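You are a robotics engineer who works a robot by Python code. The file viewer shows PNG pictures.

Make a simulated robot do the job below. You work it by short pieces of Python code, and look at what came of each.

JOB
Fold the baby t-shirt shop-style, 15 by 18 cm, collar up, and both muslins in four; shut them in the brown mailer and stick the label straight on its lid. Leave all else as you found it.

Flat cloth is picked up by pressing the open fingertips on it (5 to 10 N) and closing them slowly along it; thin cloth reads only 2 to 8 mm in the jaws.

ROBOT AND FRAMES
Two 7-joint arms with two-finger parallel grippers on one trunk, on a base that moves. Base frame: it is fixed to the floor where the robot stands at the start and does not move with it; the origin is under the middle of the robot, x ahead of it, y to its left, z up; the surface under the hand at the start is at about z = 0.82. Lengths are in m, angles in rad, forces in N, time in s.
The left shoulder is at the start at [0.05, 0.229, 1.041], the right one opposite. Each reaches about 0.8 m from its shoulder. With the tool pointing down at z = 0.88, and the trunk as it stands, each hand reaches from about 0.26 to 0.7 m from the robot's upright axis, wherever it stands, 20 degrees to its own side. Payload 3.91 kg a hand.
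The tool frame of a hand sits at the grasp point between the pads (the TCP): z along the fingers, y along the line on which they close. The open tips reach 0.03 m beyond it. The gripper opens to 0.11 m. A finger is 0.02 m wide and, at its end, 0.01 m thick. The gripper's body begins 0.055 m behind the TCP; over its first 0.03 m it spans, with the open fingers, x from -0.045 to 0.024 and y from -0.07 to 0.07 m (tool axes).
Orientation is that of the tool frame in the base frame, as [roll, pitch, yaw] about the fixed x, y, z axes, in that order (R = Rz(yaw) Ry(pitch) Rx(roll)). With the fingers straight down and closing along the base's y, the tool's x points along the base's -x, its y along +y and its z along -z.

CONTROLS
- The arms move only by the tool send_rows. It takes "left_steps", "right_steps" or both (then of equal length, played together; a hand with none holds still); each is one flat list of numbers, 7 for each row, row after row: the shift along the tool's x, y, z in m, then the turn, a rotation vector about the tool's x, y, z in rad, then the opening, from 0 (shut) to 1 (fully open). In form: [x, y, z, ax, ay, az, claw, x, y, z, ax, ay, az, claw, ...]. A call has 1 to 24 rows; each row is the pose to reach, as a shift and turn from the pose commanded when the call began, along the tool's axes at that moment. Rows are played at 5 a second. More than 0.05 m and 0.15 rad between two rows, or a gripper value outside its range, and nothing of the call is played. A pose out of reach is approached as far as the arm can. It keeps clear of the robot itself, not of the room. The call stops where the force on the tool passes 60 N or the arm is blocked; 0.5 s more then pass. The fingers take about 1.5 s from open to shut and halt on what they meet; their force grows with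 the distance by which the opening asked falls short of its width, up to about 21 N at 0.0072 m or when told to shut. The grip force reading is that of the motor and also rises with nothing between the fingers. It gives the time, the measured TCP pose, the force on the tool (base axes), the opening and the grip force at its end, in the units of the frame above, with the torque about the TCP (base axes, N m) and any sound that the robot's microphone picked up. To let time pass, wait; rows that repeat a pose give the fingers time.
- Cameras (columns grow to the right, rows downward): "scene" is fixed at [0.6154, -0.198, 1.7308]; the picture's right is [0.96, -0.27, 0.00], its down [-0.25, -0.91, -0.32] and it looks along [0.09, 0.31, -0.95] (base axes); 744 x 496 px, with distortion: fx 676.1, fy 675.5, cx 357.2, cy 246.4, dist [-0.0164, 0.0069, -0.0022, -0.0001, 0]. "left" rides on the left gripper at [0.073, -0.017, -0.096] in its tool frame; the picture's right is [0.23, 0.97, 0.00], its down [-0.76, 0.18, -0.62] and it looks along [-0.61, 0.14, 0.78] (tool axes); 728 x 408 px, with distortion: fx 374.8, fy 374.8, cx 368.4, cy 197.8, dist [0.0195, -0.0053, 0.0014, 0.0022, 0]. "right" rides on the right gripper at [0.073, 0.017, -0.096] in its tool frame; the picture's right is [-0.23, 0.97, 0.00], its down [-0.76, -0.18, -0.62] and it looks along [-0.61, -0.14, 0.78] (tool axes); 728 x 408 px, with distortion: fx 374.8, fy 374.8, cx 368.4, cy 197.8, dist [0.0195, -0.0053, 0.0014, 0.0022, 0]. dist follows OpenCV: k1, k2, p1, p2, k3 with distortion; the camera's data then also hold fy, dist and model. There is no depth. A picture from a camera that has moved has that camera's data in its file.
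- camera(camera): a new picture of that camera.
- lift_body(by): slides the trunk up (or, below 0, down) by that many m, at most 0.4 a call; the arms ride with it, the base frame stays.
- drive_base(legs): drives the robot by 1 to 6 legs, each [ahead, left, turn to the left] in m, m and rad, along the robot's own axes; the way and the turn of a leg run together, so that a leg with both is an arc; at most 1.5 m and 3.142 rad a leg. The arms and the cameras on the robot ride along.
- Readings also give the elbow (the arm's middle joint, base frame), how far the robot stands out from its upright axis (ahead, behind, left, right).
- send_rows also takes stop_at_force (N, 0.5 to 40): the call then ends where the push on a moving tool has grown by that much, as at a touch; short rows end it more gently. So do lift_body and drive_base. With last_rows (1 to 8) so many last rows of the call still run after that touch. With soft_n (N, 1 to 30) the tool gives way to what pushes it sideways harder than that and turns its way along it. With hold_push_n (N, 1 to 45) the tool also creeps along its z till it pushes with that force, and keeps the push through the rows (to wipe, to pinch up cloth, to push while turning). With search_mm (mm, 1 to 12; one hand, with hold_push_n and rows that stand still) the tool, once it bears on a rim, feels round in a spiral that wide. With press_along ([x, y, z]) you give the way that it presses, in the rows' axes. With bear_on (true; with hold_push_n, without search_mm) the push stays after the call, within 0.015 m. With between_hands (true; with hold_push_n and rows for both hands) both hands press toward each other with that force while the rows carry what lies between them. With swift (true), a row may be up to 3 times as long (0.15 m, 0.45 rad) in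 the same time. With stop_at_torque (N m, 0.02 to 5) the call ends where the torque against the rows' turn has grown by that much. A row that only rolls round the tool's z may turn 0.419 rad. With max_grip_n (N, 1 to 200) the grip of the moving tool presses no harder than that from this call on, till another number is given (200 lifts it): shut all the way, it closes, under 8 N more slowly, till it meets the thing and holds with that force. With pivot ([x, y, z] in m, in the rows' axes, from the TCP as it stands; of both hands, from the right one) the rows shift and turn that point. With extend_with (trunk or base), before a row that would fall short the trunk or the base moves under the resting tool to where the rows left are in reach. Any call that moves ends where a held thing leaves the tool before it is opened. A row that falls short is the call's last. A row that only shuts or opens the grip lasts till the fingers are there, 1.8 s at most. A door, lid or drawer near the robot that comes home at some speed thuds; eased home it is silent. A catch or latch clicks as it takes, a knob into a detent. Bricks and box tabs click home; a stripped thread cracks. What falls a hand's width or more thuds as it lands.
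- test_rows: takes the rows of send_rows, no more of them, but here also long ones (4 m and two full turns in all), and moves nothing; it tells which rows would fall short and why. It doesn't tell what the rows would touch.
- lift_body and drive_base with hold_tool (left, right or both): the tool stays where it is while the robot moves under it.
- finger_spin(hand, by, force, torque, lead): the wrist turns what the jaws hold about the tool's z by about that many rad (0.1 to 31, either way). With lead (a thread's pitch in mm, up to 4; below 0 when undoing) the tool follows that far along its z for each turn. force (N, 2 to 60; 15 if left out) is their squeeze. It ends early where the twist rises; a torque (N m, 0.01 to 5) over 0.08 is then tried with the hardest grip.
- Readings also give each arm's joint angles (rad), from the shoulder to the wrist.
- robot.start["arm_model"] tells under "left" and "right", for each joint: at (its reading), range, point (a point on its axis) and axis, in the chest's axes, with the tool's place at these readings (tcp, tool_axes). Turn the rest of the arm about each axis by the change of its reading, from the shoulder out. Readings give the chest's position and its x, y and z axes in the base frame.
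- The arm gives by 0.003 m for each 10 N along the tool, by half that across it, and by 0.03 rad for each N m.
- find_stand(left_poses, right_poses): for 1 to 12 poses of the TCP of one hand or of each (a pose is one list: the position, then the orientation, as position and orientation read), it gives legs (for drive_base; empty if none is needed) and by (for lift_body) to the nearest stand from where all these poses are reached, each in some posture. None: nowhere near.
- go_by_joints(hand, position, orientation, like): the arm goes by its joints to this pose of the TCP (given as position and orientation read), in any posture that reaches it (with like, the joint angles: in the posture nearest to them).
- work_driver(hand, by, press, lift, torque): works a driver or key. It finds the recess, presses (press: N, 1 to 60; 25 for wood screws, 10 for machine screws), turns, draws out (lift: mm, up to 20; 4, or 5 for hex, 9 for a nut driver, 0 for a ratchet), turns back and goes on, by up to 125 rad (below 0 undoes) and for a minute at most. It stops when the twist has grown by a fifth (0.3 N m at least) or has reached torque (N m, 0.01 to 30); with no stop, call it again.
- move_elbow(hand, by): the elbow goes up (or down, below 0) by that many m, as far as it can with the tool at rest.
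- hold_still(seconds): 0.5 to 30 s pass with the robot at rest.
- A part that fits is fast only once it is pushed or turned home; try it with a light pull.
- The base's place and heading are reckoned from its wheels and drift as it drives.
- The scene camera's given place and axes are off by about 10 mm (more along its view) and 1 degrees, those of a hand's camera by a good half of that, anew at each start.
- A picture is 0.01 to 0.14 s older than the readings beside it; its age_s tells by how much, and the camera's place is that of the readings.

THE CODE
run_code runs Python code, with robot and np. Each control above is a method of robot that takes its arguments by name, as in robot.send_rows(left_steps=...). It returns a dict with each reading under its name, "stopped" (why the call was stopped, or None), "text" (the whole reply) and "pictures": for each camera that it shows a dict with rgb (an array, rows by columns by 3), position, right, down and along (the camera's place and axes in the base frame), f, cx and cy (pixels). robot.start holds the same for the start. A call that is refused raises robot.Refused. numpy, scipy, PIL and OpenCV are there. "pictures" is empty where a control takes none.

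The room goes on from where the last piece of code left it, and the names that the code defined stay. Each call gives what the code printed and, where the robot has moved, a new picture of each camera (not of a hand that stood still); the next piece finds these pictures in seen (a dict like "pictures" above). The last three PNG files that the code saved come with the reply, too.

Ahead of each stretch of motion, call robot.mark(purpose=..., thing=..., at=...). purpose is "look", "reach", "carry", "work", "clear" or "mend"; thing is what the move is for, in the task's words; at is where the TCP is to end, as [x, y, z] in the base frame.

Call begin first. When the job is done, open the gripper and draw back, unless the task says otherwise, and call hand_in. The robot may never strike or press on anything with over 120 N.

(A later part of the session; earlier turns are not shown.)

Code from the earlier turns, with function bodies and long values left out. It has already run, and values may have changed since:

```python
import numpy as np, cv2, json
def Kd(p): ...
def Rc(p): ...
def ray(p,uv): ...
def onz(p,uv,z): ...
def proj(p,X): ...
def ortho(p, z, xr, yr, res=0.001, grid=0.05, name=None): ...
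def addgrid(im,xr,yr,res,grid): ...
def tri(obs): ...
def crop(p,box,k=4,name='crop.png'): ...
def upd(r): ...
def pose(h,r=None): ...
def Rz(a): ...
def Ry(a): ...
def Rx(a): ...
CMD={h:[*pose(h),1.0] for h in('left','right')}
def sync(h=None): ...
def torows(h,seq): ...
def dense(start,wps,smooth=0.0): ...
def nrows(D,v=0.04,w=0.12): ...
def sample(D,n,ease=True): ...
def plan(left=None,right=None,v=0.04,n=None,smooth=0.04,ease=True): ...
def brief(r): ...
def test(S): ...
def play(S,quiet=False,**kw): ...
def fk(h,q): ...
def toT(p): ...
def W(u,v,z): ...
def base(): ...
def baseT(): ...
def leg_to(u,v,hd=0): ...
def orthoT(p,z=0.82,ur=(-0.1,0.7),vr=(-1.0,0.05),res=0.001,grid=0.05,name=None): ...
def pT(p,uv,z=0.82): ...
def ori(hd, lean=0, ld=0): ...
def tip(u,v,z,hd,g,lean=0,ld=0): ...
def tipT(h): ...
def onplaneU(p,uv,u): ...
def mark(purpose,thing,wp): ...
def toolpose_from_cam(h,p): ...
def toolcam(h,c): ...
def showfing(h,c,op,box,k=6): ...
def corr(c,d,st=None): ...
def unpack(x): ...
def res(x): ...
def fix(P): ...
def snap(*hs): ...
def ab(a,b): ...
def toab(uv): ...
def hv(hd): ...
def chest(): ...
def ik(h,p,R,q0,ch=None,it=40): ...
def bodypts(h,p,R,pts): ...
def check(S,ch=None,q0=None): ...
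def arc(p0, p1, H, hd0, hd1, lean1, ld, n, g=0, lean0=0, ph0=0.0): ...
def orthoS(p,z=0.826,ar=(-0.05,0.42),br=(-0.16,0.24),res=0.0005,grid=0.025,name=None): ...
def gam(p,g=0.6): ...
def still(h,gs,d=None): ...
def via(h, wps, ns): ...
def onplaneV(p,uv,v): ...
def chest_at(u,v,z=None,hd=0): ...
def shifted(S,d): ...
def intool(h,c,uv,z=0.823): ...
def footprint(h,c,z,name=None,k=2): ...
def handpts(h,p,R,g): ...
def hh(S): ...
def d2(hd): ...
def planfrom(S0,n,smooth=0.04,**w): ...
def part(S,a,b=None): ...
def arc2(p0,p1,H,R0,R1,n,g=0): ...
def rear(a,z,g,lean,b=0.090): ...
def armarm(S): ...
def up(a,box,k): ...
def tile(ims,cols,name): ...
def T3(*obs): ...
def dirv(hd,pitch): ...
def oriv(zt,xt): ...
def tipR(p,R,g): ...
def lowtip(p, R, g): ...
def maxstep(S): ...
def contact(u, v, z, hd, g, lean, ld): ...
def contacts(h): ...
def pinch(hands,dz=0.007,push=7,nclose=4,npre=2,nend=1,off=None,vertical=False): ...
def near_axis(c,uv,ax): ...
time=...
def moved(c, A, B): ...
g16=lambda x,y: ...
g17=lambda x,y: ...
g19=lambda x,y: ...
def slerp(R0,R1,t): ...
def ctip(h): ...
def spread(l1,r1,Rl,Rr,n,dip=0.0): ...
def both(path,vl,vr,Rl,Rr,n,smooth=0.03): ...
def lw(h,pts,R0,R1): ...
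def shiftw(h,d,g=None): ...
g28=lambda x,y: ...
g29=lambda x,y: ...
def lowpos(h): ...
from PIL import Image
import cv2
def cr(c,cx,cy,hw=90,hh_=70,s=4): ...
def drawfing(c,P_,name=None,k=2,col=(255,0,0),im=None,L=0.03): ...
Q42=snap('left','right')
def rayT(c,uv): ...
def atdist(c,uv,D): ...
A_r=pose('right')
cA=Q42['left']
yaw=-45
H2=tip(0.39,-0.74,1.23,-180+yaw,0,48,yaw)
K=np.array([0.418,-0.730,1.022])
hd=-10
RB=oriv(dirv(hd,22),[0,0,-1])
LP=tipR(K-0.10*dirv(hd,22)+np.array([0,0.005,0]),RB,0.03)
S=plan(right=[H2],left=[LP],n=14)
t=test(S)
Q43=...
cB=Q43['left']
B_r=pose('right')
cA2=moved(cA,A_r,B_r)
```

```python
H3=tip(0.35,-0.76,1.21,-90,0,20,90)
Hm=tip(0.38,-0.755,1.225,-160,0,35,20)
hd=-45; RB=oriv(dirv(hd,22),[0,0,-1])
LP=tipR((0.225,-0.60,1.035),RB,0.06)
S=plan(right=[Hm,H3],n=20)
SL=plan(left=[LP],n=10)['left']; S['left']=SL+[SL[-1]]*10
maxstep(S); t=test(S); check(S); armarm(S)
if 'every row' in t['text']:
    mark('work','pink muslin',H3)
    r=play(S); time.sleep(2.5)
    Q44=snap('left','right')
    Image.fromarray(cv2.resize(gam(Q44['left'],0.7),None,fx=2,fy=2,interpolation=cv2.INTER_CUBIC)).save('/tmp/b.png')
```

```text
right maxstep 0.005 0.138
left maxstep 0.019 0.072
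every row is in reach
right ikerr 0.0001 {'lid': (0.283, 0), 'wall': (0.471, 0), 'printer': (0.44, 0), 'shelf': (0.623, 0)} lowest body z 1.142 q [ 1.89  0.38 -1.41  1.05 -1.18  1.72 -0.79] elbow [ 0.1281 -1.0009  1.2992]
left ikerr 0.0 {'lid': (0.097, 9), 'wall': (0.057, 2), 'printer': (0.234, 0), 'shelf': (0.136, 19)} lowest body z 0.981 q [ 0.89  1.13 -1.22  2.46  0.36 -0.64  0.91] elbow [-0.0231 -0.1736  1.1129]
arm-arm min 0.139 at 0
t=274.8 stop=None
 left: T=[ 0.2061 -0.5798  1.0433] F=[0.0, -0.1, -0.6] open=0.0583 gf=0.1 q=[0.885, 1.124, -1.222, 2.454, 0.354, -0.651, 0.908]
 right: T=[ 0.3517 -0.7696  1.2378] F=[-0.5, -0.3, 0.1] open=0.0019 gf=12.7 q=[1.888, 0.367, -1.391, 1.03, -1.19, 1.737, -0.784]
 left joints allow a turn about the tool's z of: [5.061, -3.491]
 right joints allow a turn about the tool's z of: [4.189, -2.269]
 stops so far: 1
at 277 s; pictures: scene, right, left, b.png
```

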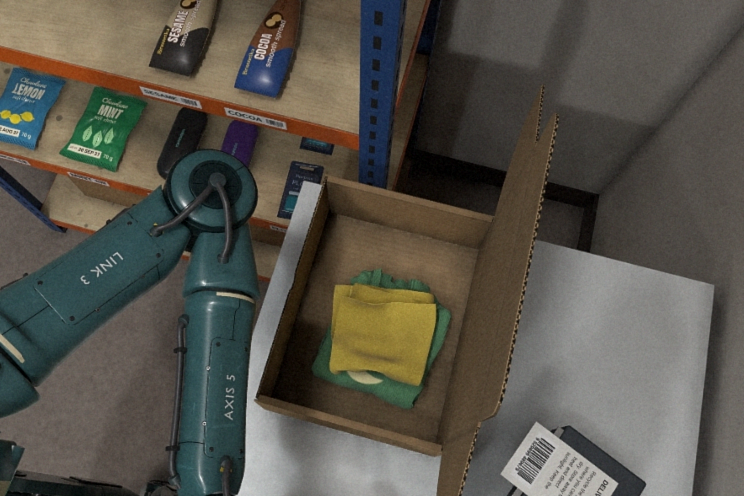

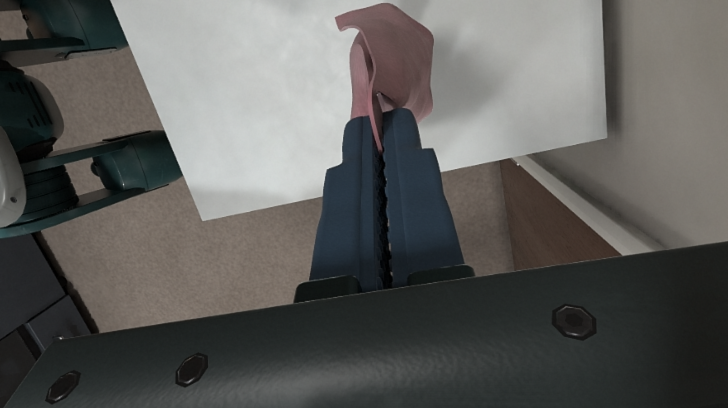

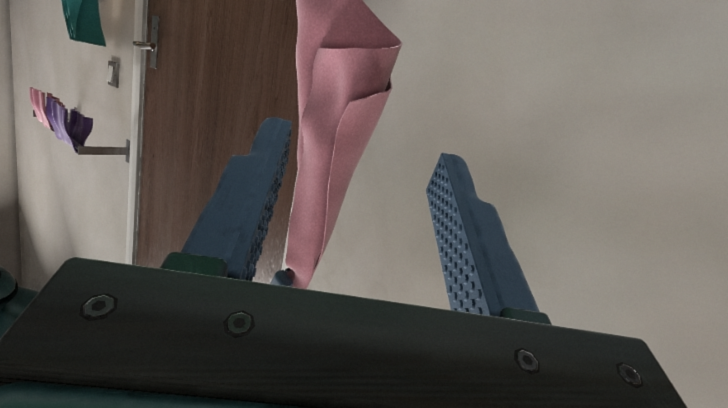

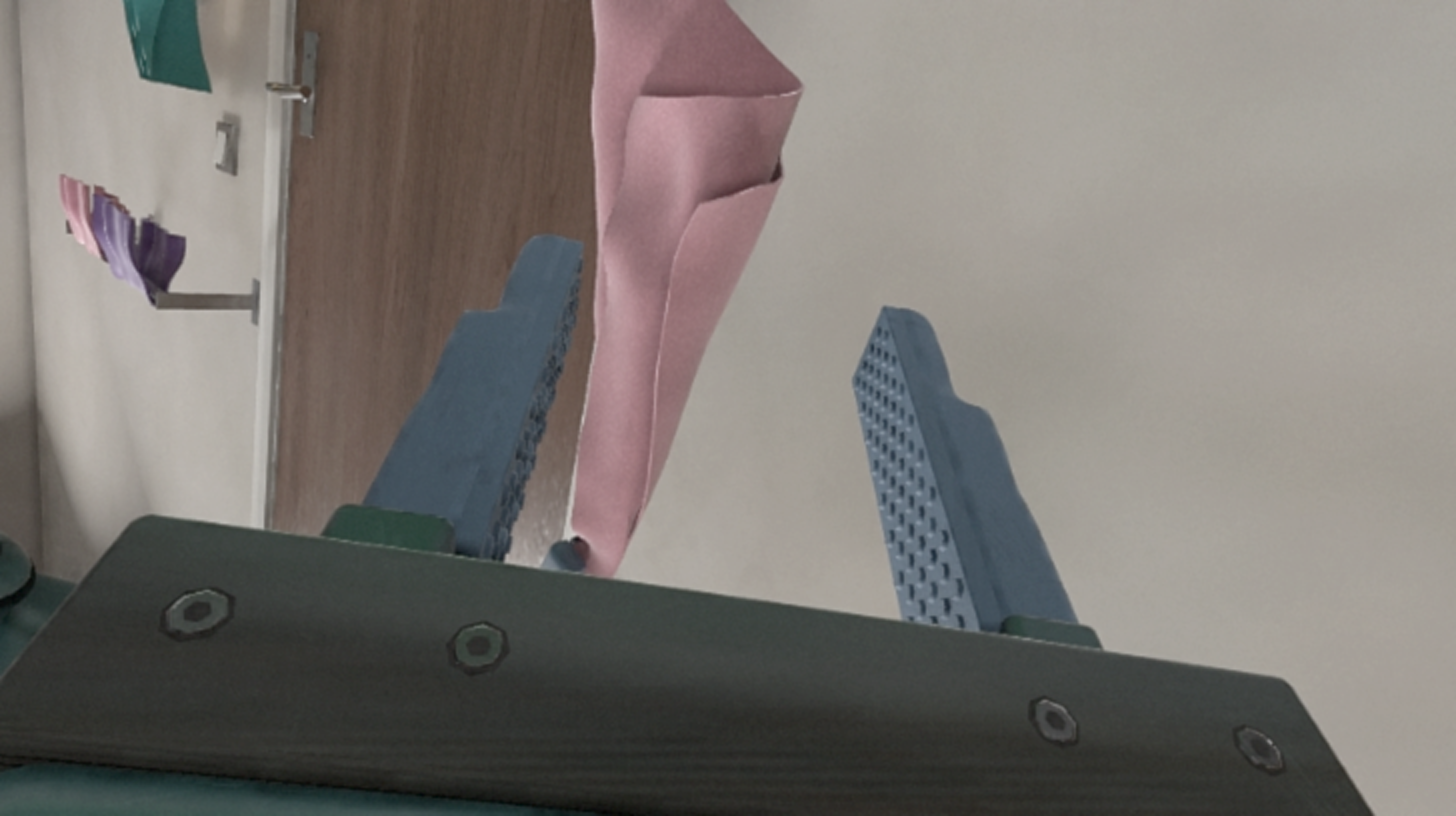

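```python
cl,cr_=Q44['left'],Q44['right']
Image.fromarray(np.hstack([cr(dict(rgb=gam(cl,0.7)),345,110,70,110,5),cr(dict(rgb=gam(cr_,0.6)),385,110,70,110,5)])).save('/tmp/a.png')
for a,b in (((349,102),(335,18)),((349,102),(340,30)),((340,120),(340,30)),((390,88),(386,3)),((401,44),(432,36)),((401,44),(386,3)),((319,48),(350,60))):
    print(a,b); T3((cl,a),(cr_,b))
```

```text
(349, 102) (335, 18)
[ 0.3174 -0.6915  1.0158] [[1.2, 0.3], [-0.5, 1.1]]
(349, 102) (340, 30)
[ 0.3212 -0.6988  1.0161] [[-2.8, -0.6], [1.2, -2.5]]
(340, 120) (340, 30)
[ 0.3217 -0.7021  1.0305] [[0.0, 0.0], [-0.0, 0.0]]
(390, 88) (386, 3)
[ 0.3592 -0.6887  0.9999] [[1.4, 0.5], [-0.6, 1.5]]
(401, 44) (432, 36)
[ 0.3962 -0.7179  0.9606] [[-1.7, -0.5], [0.8, -1.7]]
(401, 44) (386, 3)
[ 0.3579 -0.6849  0.9672] [[3.1, 1.1], [-1.1, 2.9]]
(319, 48) (350, 60)
[ 0.3153 -0.7253  0.9828] [[4.8, 0.8], [-2.1, 3.4]]
at 277 s; pictures: a.png
```

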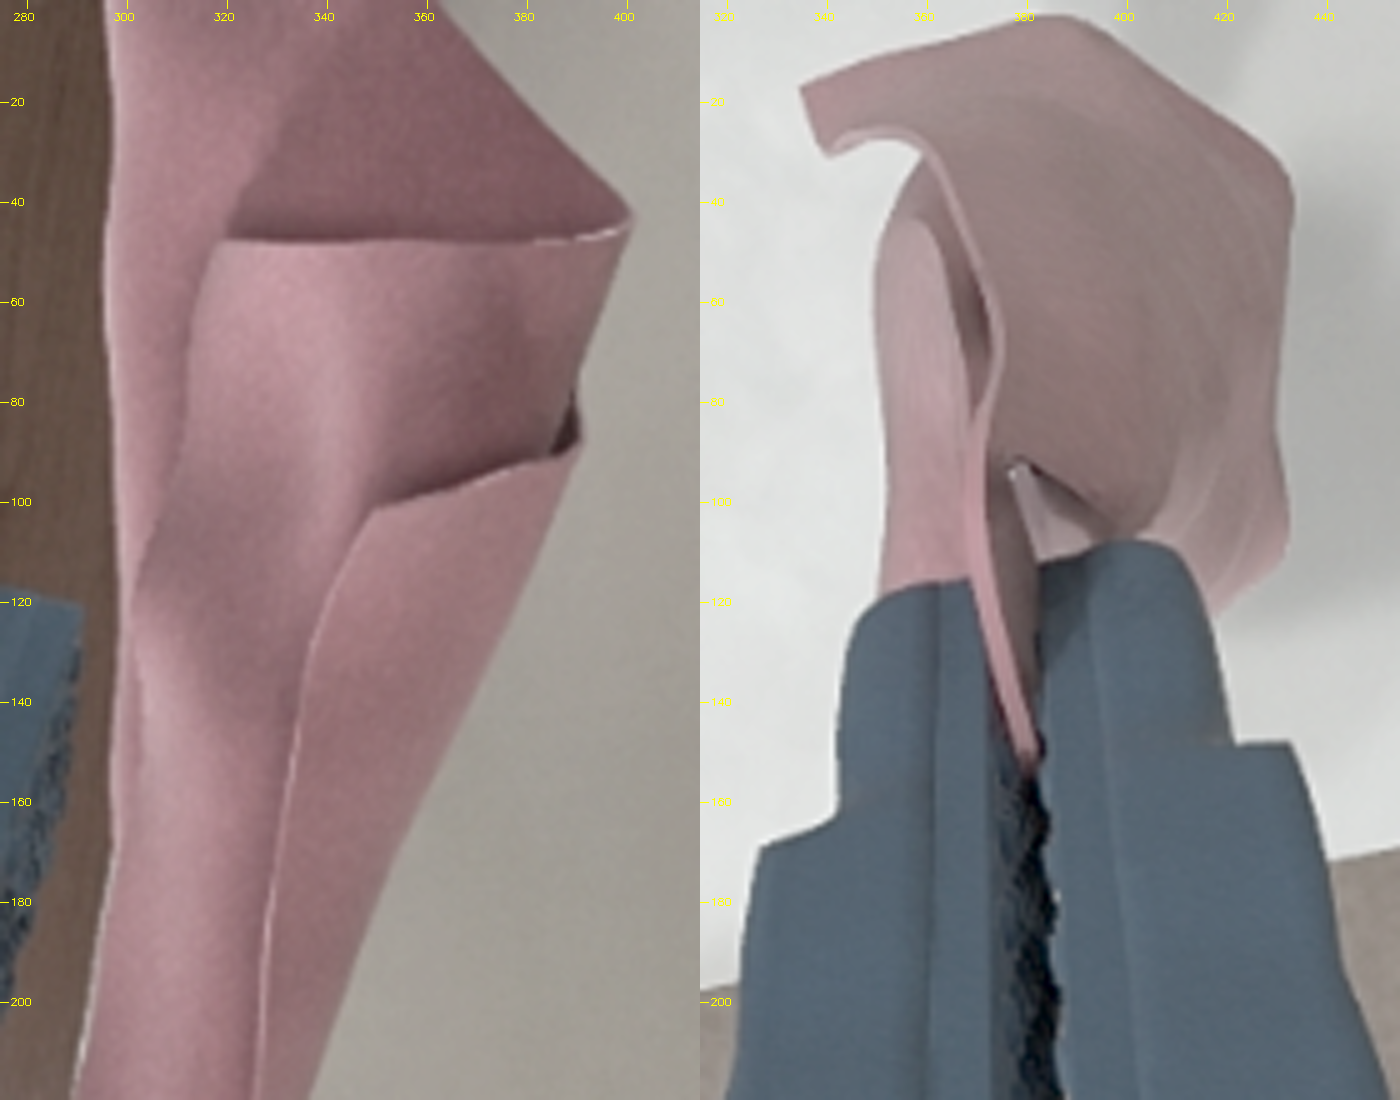

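```python
K=np.array([0.3174,-0.6915,1.0158])
hd=-2; RB=oriv(dirv(hd,22),[0,np.sin(np.radians(22)),-np.cos(np.radians(22))])
TG=np.array([0.339,-0.6925,1.0175])
LG=tipR(TG,RB,0.026); LP=tipR(TG-0.055*dirv(hd,22),RB,0.026)
S=plan(left=[tipR((0.245,-0.675,1.05),slerp(CMD['left'][1],RB,0.75),0.035),LP],n=9)
maxstep(S); t=test(S); check(S); armarm(S)
if 'every row' in t['text']:
    mark('reach','pink muslin',LG)
    r=play(S); time.sleep(0.5)
    Q45=snap('left','right')
    drawfing(Q45['left'],LG,'/tmp/a.png'); drawfing(Q45['right'],LG,'/tmp/b.png')
```

```text
left maxstep 0.022 0.091
every row is in reach
left ikerr 0.0 {'lid': (0.097, 8), 'wall': (0.057, 5), 'printer': (0.231, 8), 'shelf': (0.144, 0)} lowest body z 0.983 q [ 1.02  0.23 -1.39  2.09 -0.12 -1.8   0.95] elbow [ 0.1178 -0.3944  1.0457]
arm-arm min 0.165 at 8
t=279.3 stop=None
 left: T=[ 0.2608 -0.6895  1.0449] F=[-0.1, 0.0, -0.4] open=0.0251 gf=0.1 q=[1.021, 0.234, -1.405, 2.075, -0.122, -1.801, 0.951]
 right: T=[ 0.3518 -0.7703  1.2381] F=[-0.7, -0.4, -0.2] open=0.0019 gf=12.1 q=[1.887, 0.368, -1.391, 1.033, -1.19, 1.737, -0.785]
 left joints allow a turn about the tool's z of: [4.887, -2.443]
 stops so far: 1
at 279 s; pictures: scene, left, a.png, b.png
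```

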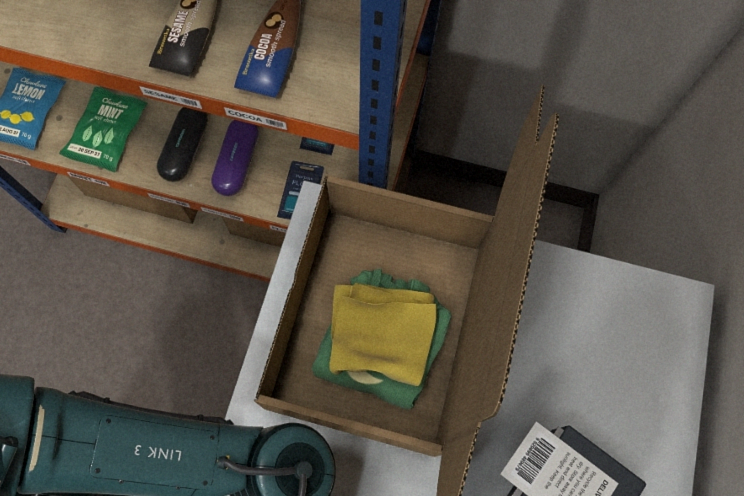

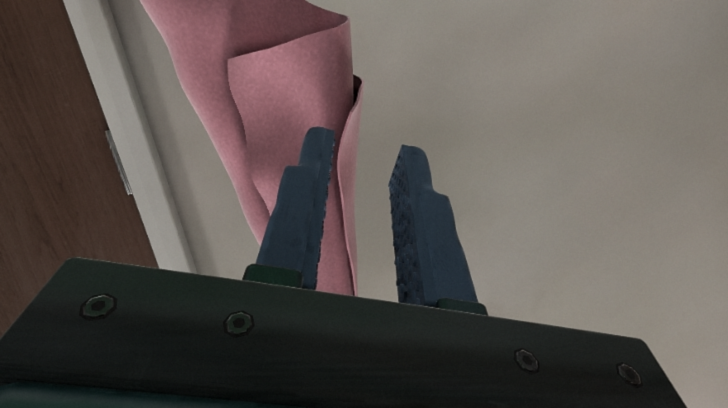

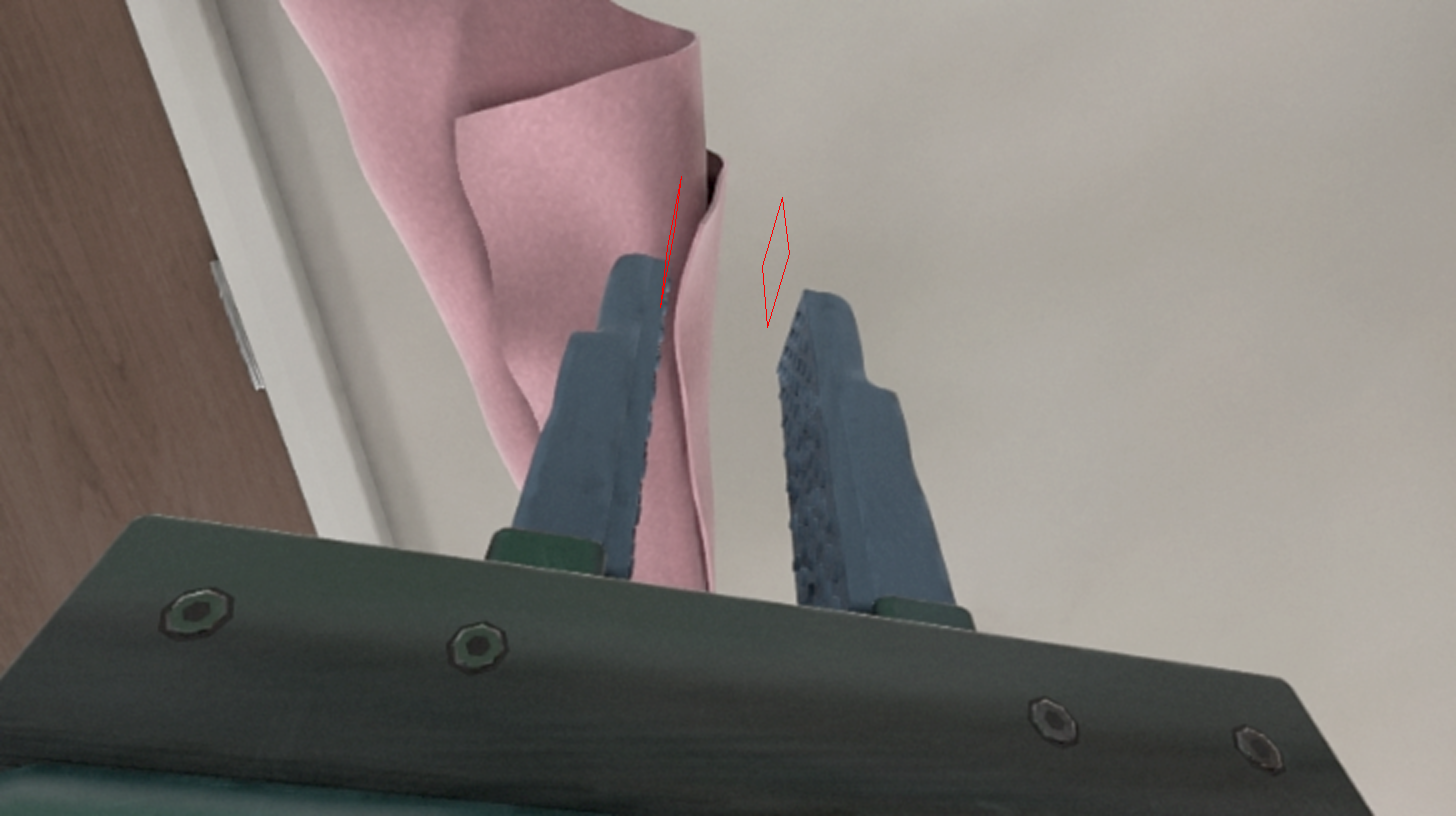

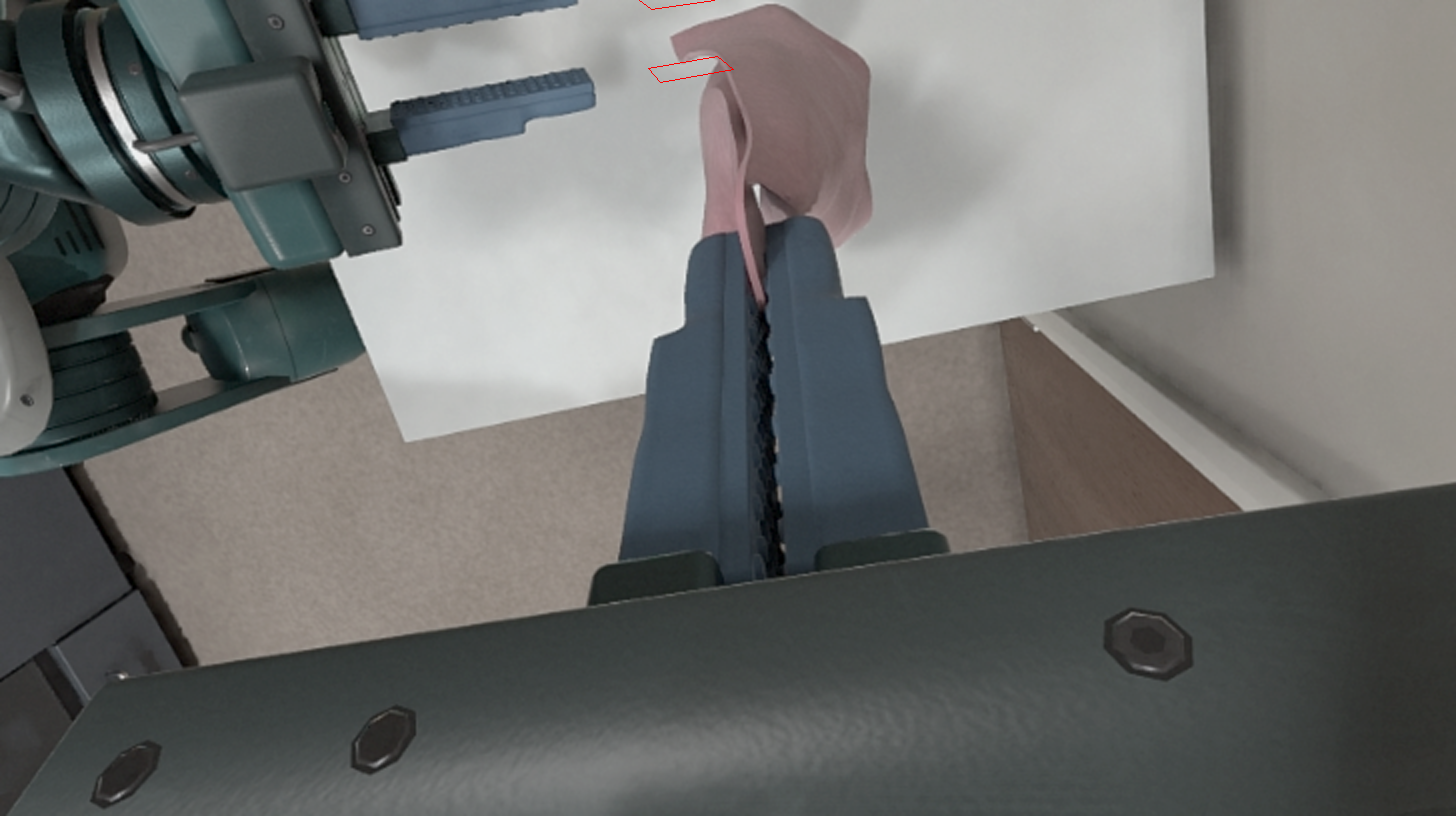

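```python
TG=np.array([0.338,-0.6935,1.0165])
LG=tipR(TG,RB,0.026)
mark('reach','pink muslin',LG)
r=play({'left':via('left',[LG,(LG[0],LG[1],0.0)],[4,4])})
Q46=snap('left','right')
```

```text
t=281.9 stop=None
 left: T=[ 0.3118 -0.6914  1.023 ] F=[0.0, 0.2, -0.6] open=0.0019 gf=21.4 q=[1.03, 0.246, -1.395, 1.901, -0.105, -1.616, 0.967]
 right: T=[ 0.3519 -0.7702  1.2381] F=[-0.7, -0.2, -0.2] open=0.0019 gf=12.2 q=[1.887, 0.368, -1.391, 1.031, -1.19, 1.737, -0.785]
 left_mean force: [-0.04, 0.13, -0.58]
 right_mean force: [-0.63, -0.27, -0.19]
 left joints allow a turn about the tool's z of: [5.236, -2.443]
 stops so far: 1
at 282 s; pictures: scene, left
```

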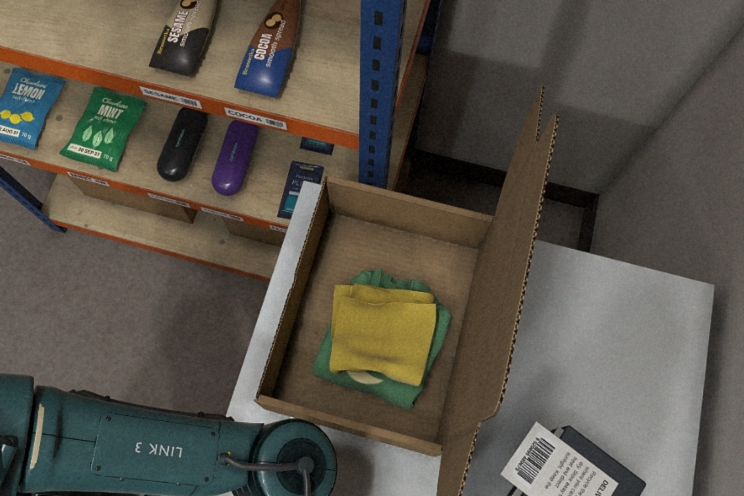

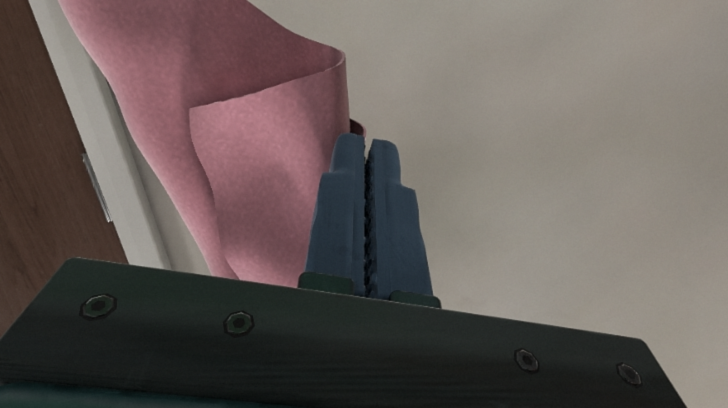

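```python
Rl=oriv([0.25,-0.05,-1],[0,1,0]); Rr=oriv([0.2,0.15,-1],[0,1,0])
S=spread((0.185,-0.592,1.115),(0.185,-0.808,1.115),Rl,Rr,18,dip=0.012)
maxstep(S); t=test(S); check(S); armarm(S); hh(S)
```

```text
left maxstep 0.016 0.104
right maxstep 0.016 0.021
every row is in reach
left ikerr 0.0001 {'lid': (0.079, 17), 'wall': (0.078, 0), 'printer': (0.234, 0), 'shelf': (0.267, 10)} lowest body z 0.974 q [ 1.48  0.49 -1.01  2.12  1.5  -2.01 -0.04] elbow [ 0.1364 -0.3162  1.1864]
right ikerr 0.0001 {'lid': (0.357, 17), 'wall': (0.515, 17), 'printer': (0.515, 17), 'shelf': (0.753, 17)} lowest body z 1.143 q [ 1.87  0.84 -1.44  2.15 -1.37  1.56 -0.25] elbow [ 0.0585 -1.1228  1.2693]
arm-arm min 0.098 at 17
hand-hand min 0.098 at 17
at 282 s; pictures: scene
```

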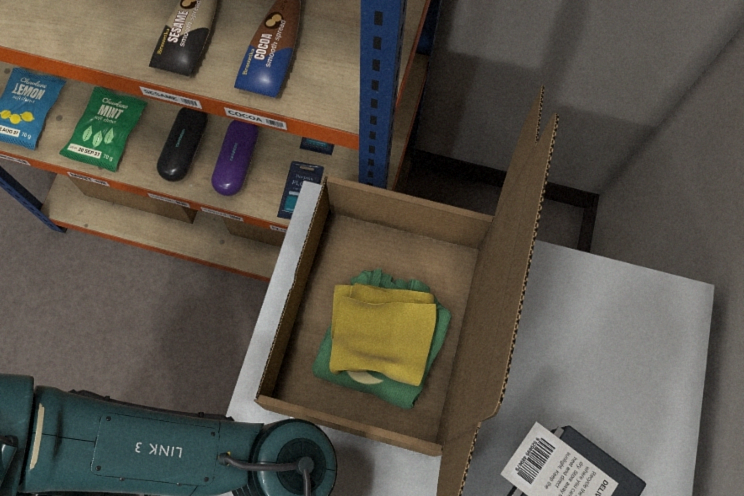

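```python
S=spread((0.18,-0.592,1.135),(0.18,-0.808,1.135),Rl,Rr,18,dip=0.012)
t=test(S)
if 'every row' in t['text']:
    mark('work','pink muslin',S['left'][-1])
    r=play(S); time.sleep(1.0)
    Q47=snap('left','right')
```

```text
every row is in reach
t=286.1 stop=None
 left: T=[ 0.1739 -0.5918  1.1614] F=[0.2, -0.2, -0.4] open=0.0019 gf=21.5 q=[1.81, 0.581, -1.316, 2.096, 1.7, -1.752, -0.028]
 right: T=[ 0.1761 -0.8127  1.1645] F=[-0.6, -0.5, 0.0] open=0.0019 gf=12.3 q=[1.92, 0.834, -1.438, 2.126, -1.306, 1.585, -0.26]
 left joints allow a turn about the tool's z of: [2.967, -2.967]
 right joints allow a turn about the tool's z of: [3.316, -2.793]
 stops so far: 1
at 287 s; pictures: scene, right, left
```

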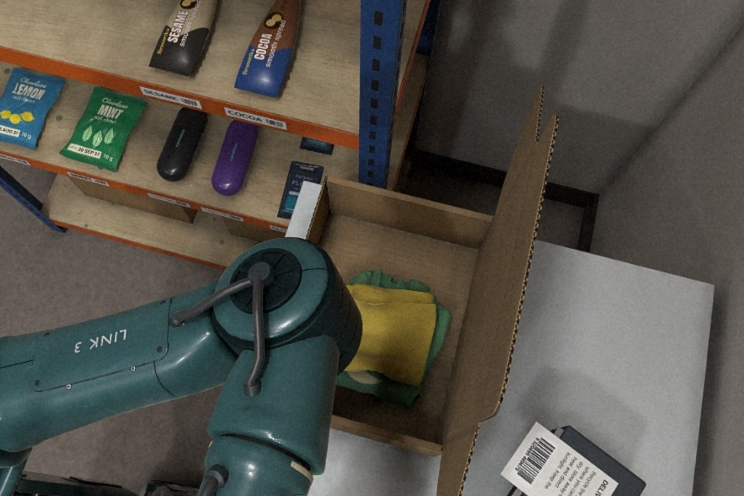

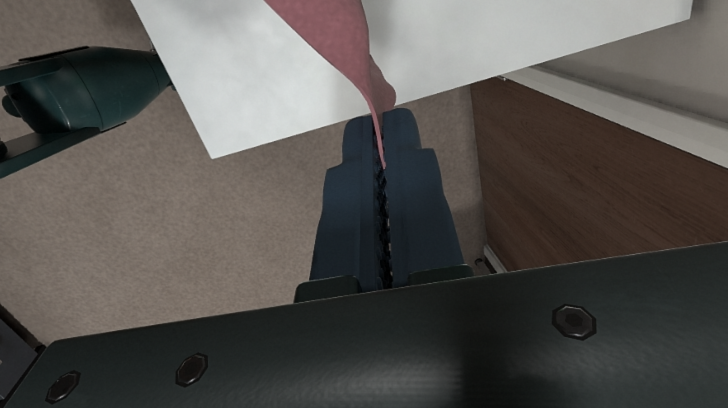

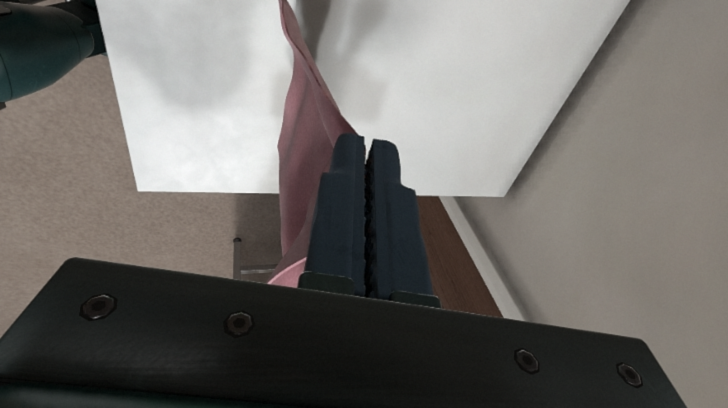

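```python
cl,cr_=Q47['left'],Q47['right']
for z in (1.14,1.125,1.11):
    print(z,[pT(cr_,uv,z).round(3).tolist() for uv in ((378,112),(360,92),(330,64),(300,33),(266,0))])
for uv in ((280,2),(279,150),(281,250)):
    print(uv,[pT(cl,uv,z).round(3).tolist() for z in (0.87,0.9,0.95)])
print(tipT('left'),tipT('right'))
Image.fromarray(np.hstack([cr(dict(rgb=gam(cl,0.7)),330,150,90,150,4),cr(dict(rgb=gam(cr_,0.7)),340,150,90,150,4)])).save('/tmp/a.png')
```

```text
1.14 [[0.182, -0.798, 1.14], [0.178, -0.79, 1.14], [0.171, -0.779, 1.14], [0.165, -0.768, 1.14], [0.158, -0.758, 1.14]]
1.125 [[0.184, -0.803, 1.125], [0.179, -0.794, 1.125], [0.171, -0.781, 1.125], [0.164, -0.769, 1.125], [0.157, -0.758, 1.125]]
1.11 [[0.185, -0.807, 1.11], [0.18, -0.797, 1.11], [0.171, -0.784, 1.11], [0.163, -0.77, 1.11], [0.155, -0.757, 1.11]]
(280, 2) [[0.168, -0.615, 0.87], [0.166, -0.606, 0.9], [0.161, -0.592, 0.95]]
(279, 150) [[0.181, -0.78, 0.87], [0.177, -0.759, 0.9], [0.171, -0.722, 0.95]]
(281, 250) [[0.2, -0.97, 0.87], [0.195, -0.934, 0.9], [0.186, -0.872, 0.95]]
[ 0.1811 -0.5931  1.1323] [ 0.1817 -0.8084  1.1353]
at 287 s; pictures: a.png
```

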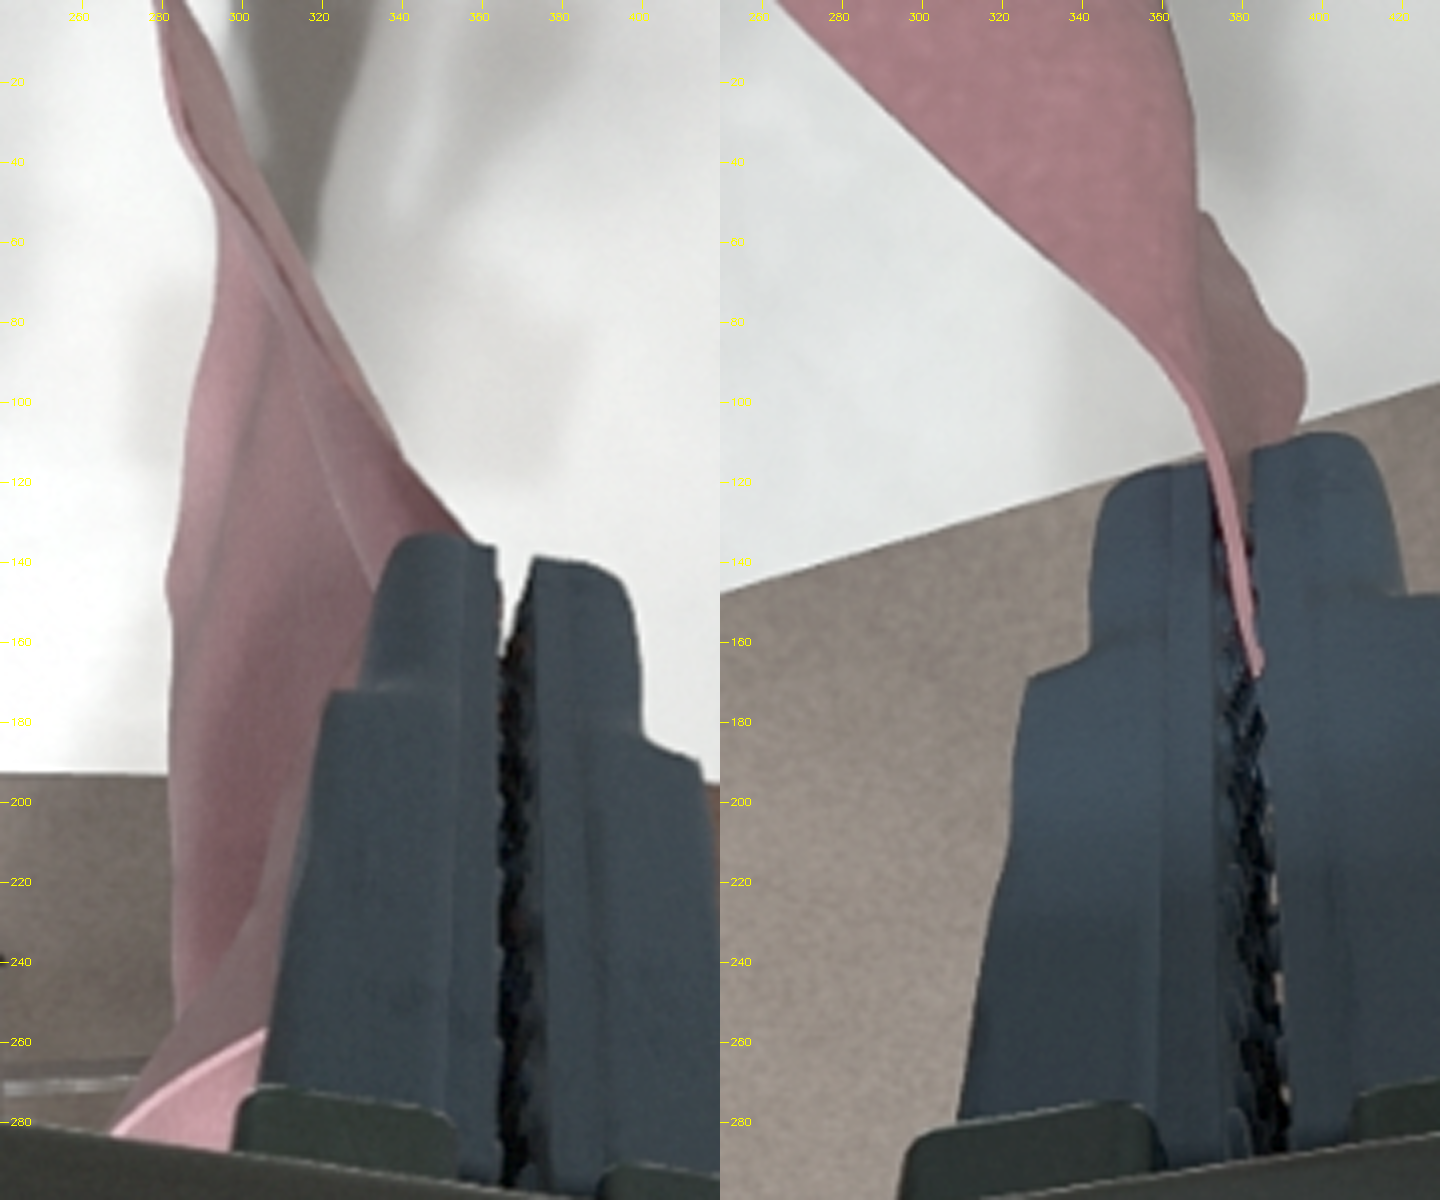

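```python
vl,vr=-0.582,-0.812
Rl2=oriv([0.2,-0.05,-1],[0,1,0]); Rr2=oriv([0.2,0.1,-1],[0,1,0])
S=both([(0.175,1.075),(0.235,1.0),(0.315,0.93)],vl,vr,Rl2,Rr2,14)
maxstep(S); t=test(S); check(S); hh(S)
```

```text
left maxstep 0.022 0.017
right maxstep 0.022 0.018
every row is in reach
left ikerr 0.0001 {'lid': (0.042, 13), 'wall': (0.181, 13), 'printer': (0.182, 13), 'shelf': (0.24, 4)} lowest body z 0.991 q [ 1.44  0.53 -1.58  1.66  1.29 -1.38 -0.41] elbow [ 0.13   -0.3069  1.1668]
right ikerr 0.0001 {'lid': (0.313, 11), 'wall': (0.421, 13), 'printer': (0.369, 13), 'shelf': (0.75, 3)} lowest body z 0.99 q [ 1.54  0.66 -1.71  1.71 -1.75  1.24 -0.51] elbow [ 0.1051 -1.0793  1.1914]
hand-hand min 0.099 at 0
at 288 s; pictures: scene
```

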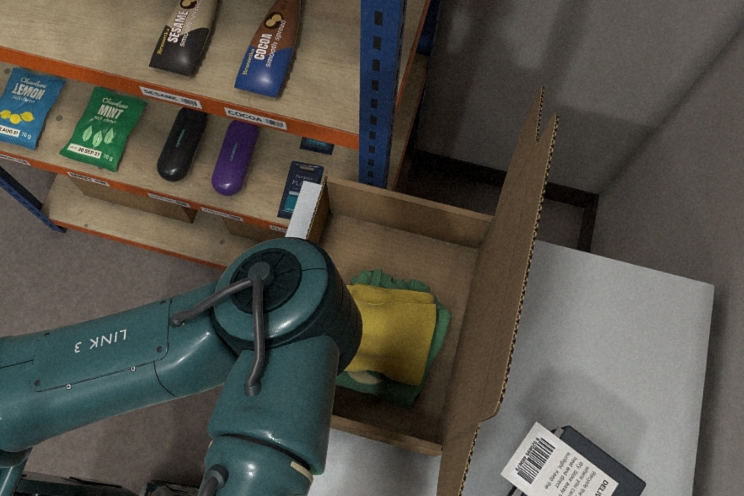

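```python
S=both([(0.172,1.09),(0.235,1.003),(0.315,0.93)],vl,vr,Rl2,Rr2,14)
mark('work','pink muslin',S['left'][-1])
r=play(S); time.sleep(0.5)
Q48=snap('left','right')
a=orthoT(Q48['left'],0.821,(0.08,0.40),(-0.9,-0.52),0.0005,0.02,'/tmp/o1.png')
```

```text
t=290.9 stop=None
 left: T=[ 0.3097 -0.5789  0.9557] F=[-0.1, -0.2, -0.4] open=0.0019 gf=21.5 q=[1.438, 0.531, -1.585, 1.656, 1.286, -1.382, -0.412]
 right: T=[ 0.3099 -0.8155  0.9589] F=[-0.8, -0.5, 0.0] open=0.0019 gf=12.3 q=[1.532, 0.658, -1.702, 1.696, -1.742, 1.246, -0.518]
 left joints allow a turn about the tool's z of: [2.618, -3.84]
 right joints allow a turn about the tool's z of: [3.491, -2.443]
 stops so far: 1
at 291 s; pictures: scene, right, left, o1.png
```

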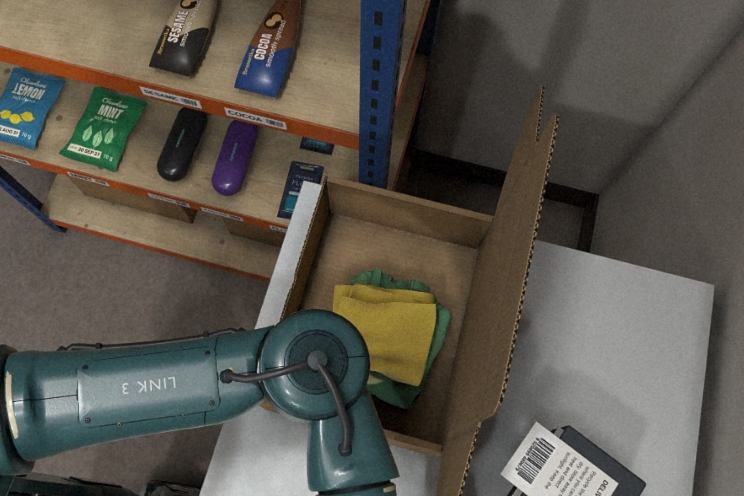

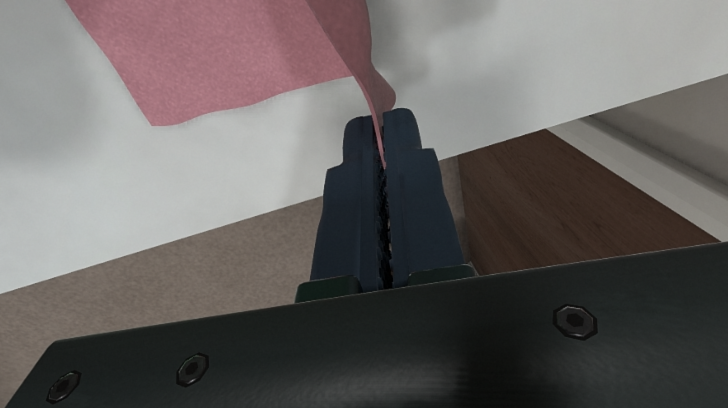

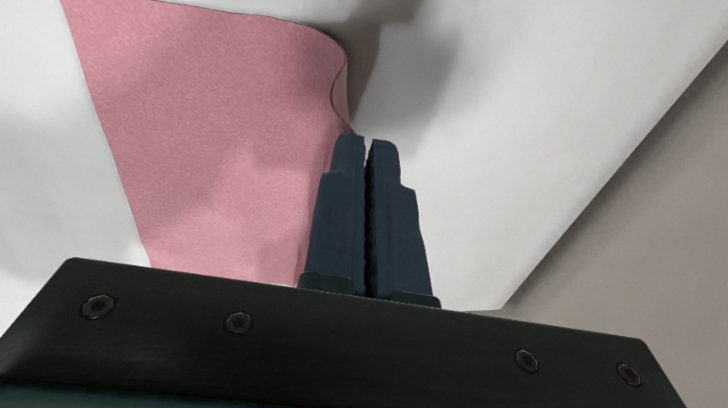

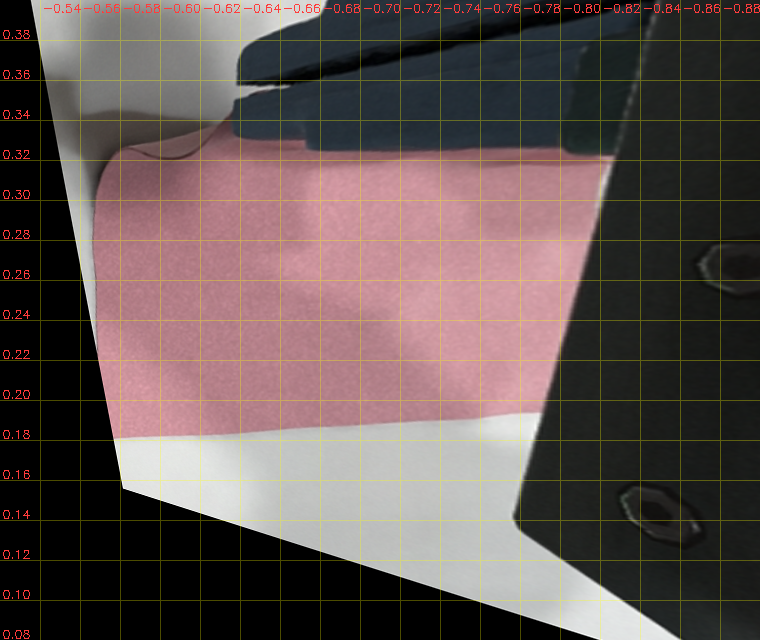

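```python
cl,cr_=Q48['left'],Q48['right']
print('right cam',[pT(cr_,uv,0.821).round(4).tolist() for uv in ((152,125),(65,0),(250,104),(352,76))])
print('left cam',[pT(cl,uv,0.821).round(4).tolist() for uv in ((61,0),(95,110),(150,265),(160,0),(280,19))])
# held edge in right jaw: intersect with pad plane
def onpad(h,c,uv):
    p,R=pose(h); o=np.array(c['position']); d=ray(c,uv)[0]; t=((p-o)@R[:,1])/(d@R[:,1]); X=o+t*d; return (X-p)@R
print(tipT('left'),tipT('right'))
for uv in ((384,168),(378,140),(372,115)):
    p,R=pose('right'); o=(np.array(cr_['position'])-p)@R; d=ray(cr_,uv)[0]@R; t=(0.01-o[0])/d[0]; print(uv,(o+t*d).round(4))
```

```text
right cam [[0.1923, -0.812, 0.821], [0.1863, -0.7419, 0.821], [0.252, -0.8159, 0.821], [0.3168, -0.8166, 0.821]]
left cam [[0.1816, -0.5765, 0.821], [0.1834, -0.6374, 0.821], [0.1936, -0.7879, 0.821], [0.2257, -0.5681, 0.821], [0.2854, -0.5665, 0.821]]
[ 0.3155 -0.5802  0.9263] [ 0.3156 -0.8127  0.9296]
(384, 168) [ 0.01    0.0022 -0.0068]
(378, 140) [0.01   0.0007 0.0088]
(372, 115) [ 0.01   -0.0012  0.0265]
at 291 s; pictures: none, as the robot has not moved
```

```python
t33=np.tan(np.radians(34))
Rl3=oriv([t33,-0.03,-1],[0,1,0]); Rr3=oriv([t33,0.06,-1],[0,1,0])
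vl,vr=-0.578,-0.808
WL=lw('left',[((0.272,vl,0.922),0.35),((0.232,vl,0.885),0.75),((0.205,vl,0.838),1)],Rl2,Rl3)
WR=lw('right',[((0.288,vr,0.918),0.35),((0.253,vr,0.884),0.75),((0.228,vr,0.842),1)],Rr2,Rr3)
S=plan(left=WL,right=WR,n=11,smooth=0.03)
maxstep(S); t=test(S); check(S); hh(S)
if 'every row' in t['text']:
    mark('work','pink muslin',S['left'][-1])
    r=play(S); time.sleep(0.3)
    Q49=snap('left','right')
    a=orthoT(Q49['left'],0.823,(0.08,0.40),(-0.9,-0.52),0.0005,0.02,'/tmp/o1.png')
```

```text
left maxstep 0.017 0.049
right maxstep 0.016 0.049
every row is in reach
left ikerr 0.0 {'lid': (0.045, 0), 'wall': (0.108, 10), 'printer': (0.185, 0), 'shelf': (0.24, 5)} lowest body z 0.868 q [ 1.19  0.62 -1.88  2.17  0.4  -1.42  0.22] elbow [ 0.0979 -0.2828  1.0988]
right ikerr 0.0 {'lid': (0.307, 3), 'wall': (0.387, 10), 'printer': (0.366, 3), 'shelf': (0.739, 10)} lowest body z 0.871 q [ 1.28  0.74 -1.93  2.16 -2.71  1.24  0.15] elbow [ 0.0772 -1.1001  1.127 ]
hand-hand min 0.098 at 9
t=293.7 stop=None
 left: T=[ 0.1881 -0.5751  0.8596] F=[0.0, 0.1, -0.6] open=0.0019 gf=21.1 q=[1.182, 0.621, -1.874, 2.169, 0.403, -1.415, 0.211]
 right: T=[ 0.2117 -0.8096  0.8672] F=[-1.2, -0.6, -0.5] open=0.0019 gf=11.8 q=[1.278, 0.742, -1.923, 2.161, -2.705, 1.241, 0.15]
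 left joints allow a turn about the tool's z of: [3.84, -4.014]
 right joints allow a turn about the tool's z of: [3.316, -3.665]
 stops so far: 1
at 294 s; pictures: scene, right, left, o1.png
```

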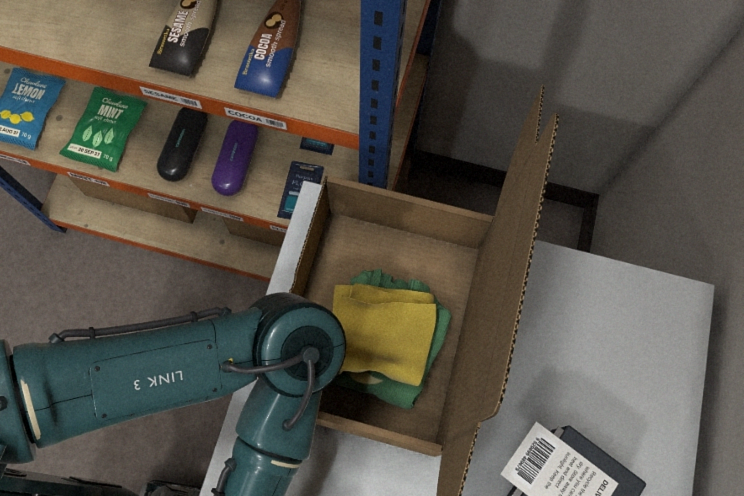

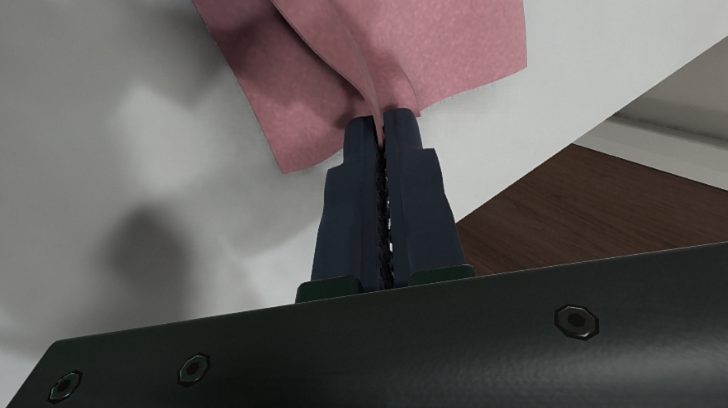

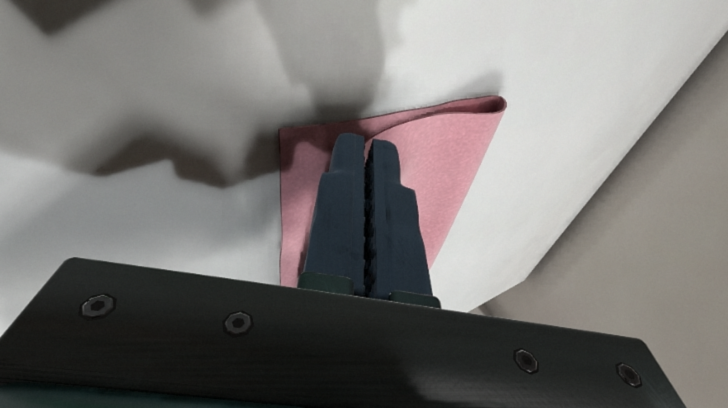

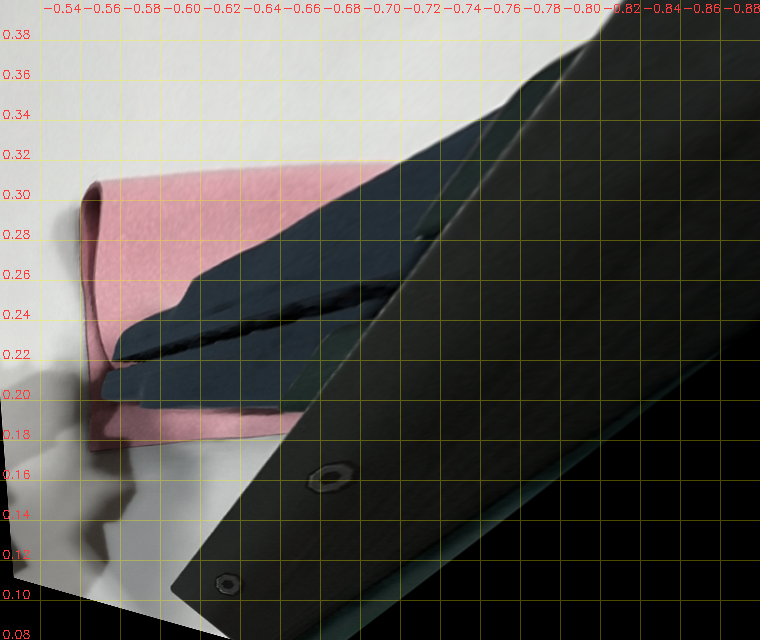

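```python
cl,cr_=Q49['left'],Q49['right']
print('right',[pT(cr_,uv,z).round(4).tolist() for uv,z in (((283,173),0.821),((192,0),0.821),((527,68),0.826),((524,0),0.828),((420,117),0.825))])
print('left',[pT(cl,uv,z).round(4).tolist() for uv,z in (((279,128),0.821),((280,283),0.821),((506,102),0.826),((432,262),0.828))])
print(tipT('left'),tipT('right'))
Image.fromarray(cr(dict(rgb=gam(cr_,0.7)),380,110,180,110,4)).save('/tmp/a.png')
```

```text
right [[0.194, -0.8142, 0.821], [0.19, -0.752, 0.821], [0.3257, -0.8212, 0.826], [0.3209, -0.7889, 0.828], [0.2584, -0.8182, 0.825]]
left [[0.1755, -0.566, 0.821], [0.1845, -0.665, 0.821], [0.3021, -0.5627, 0.826], [0.3084, -0.6977, 0.828]]
[ 0.2047 -0.5757  0.8346] [ 0.2284 -0.8082  0.8423]
at 294 s; pictures: a.png
```

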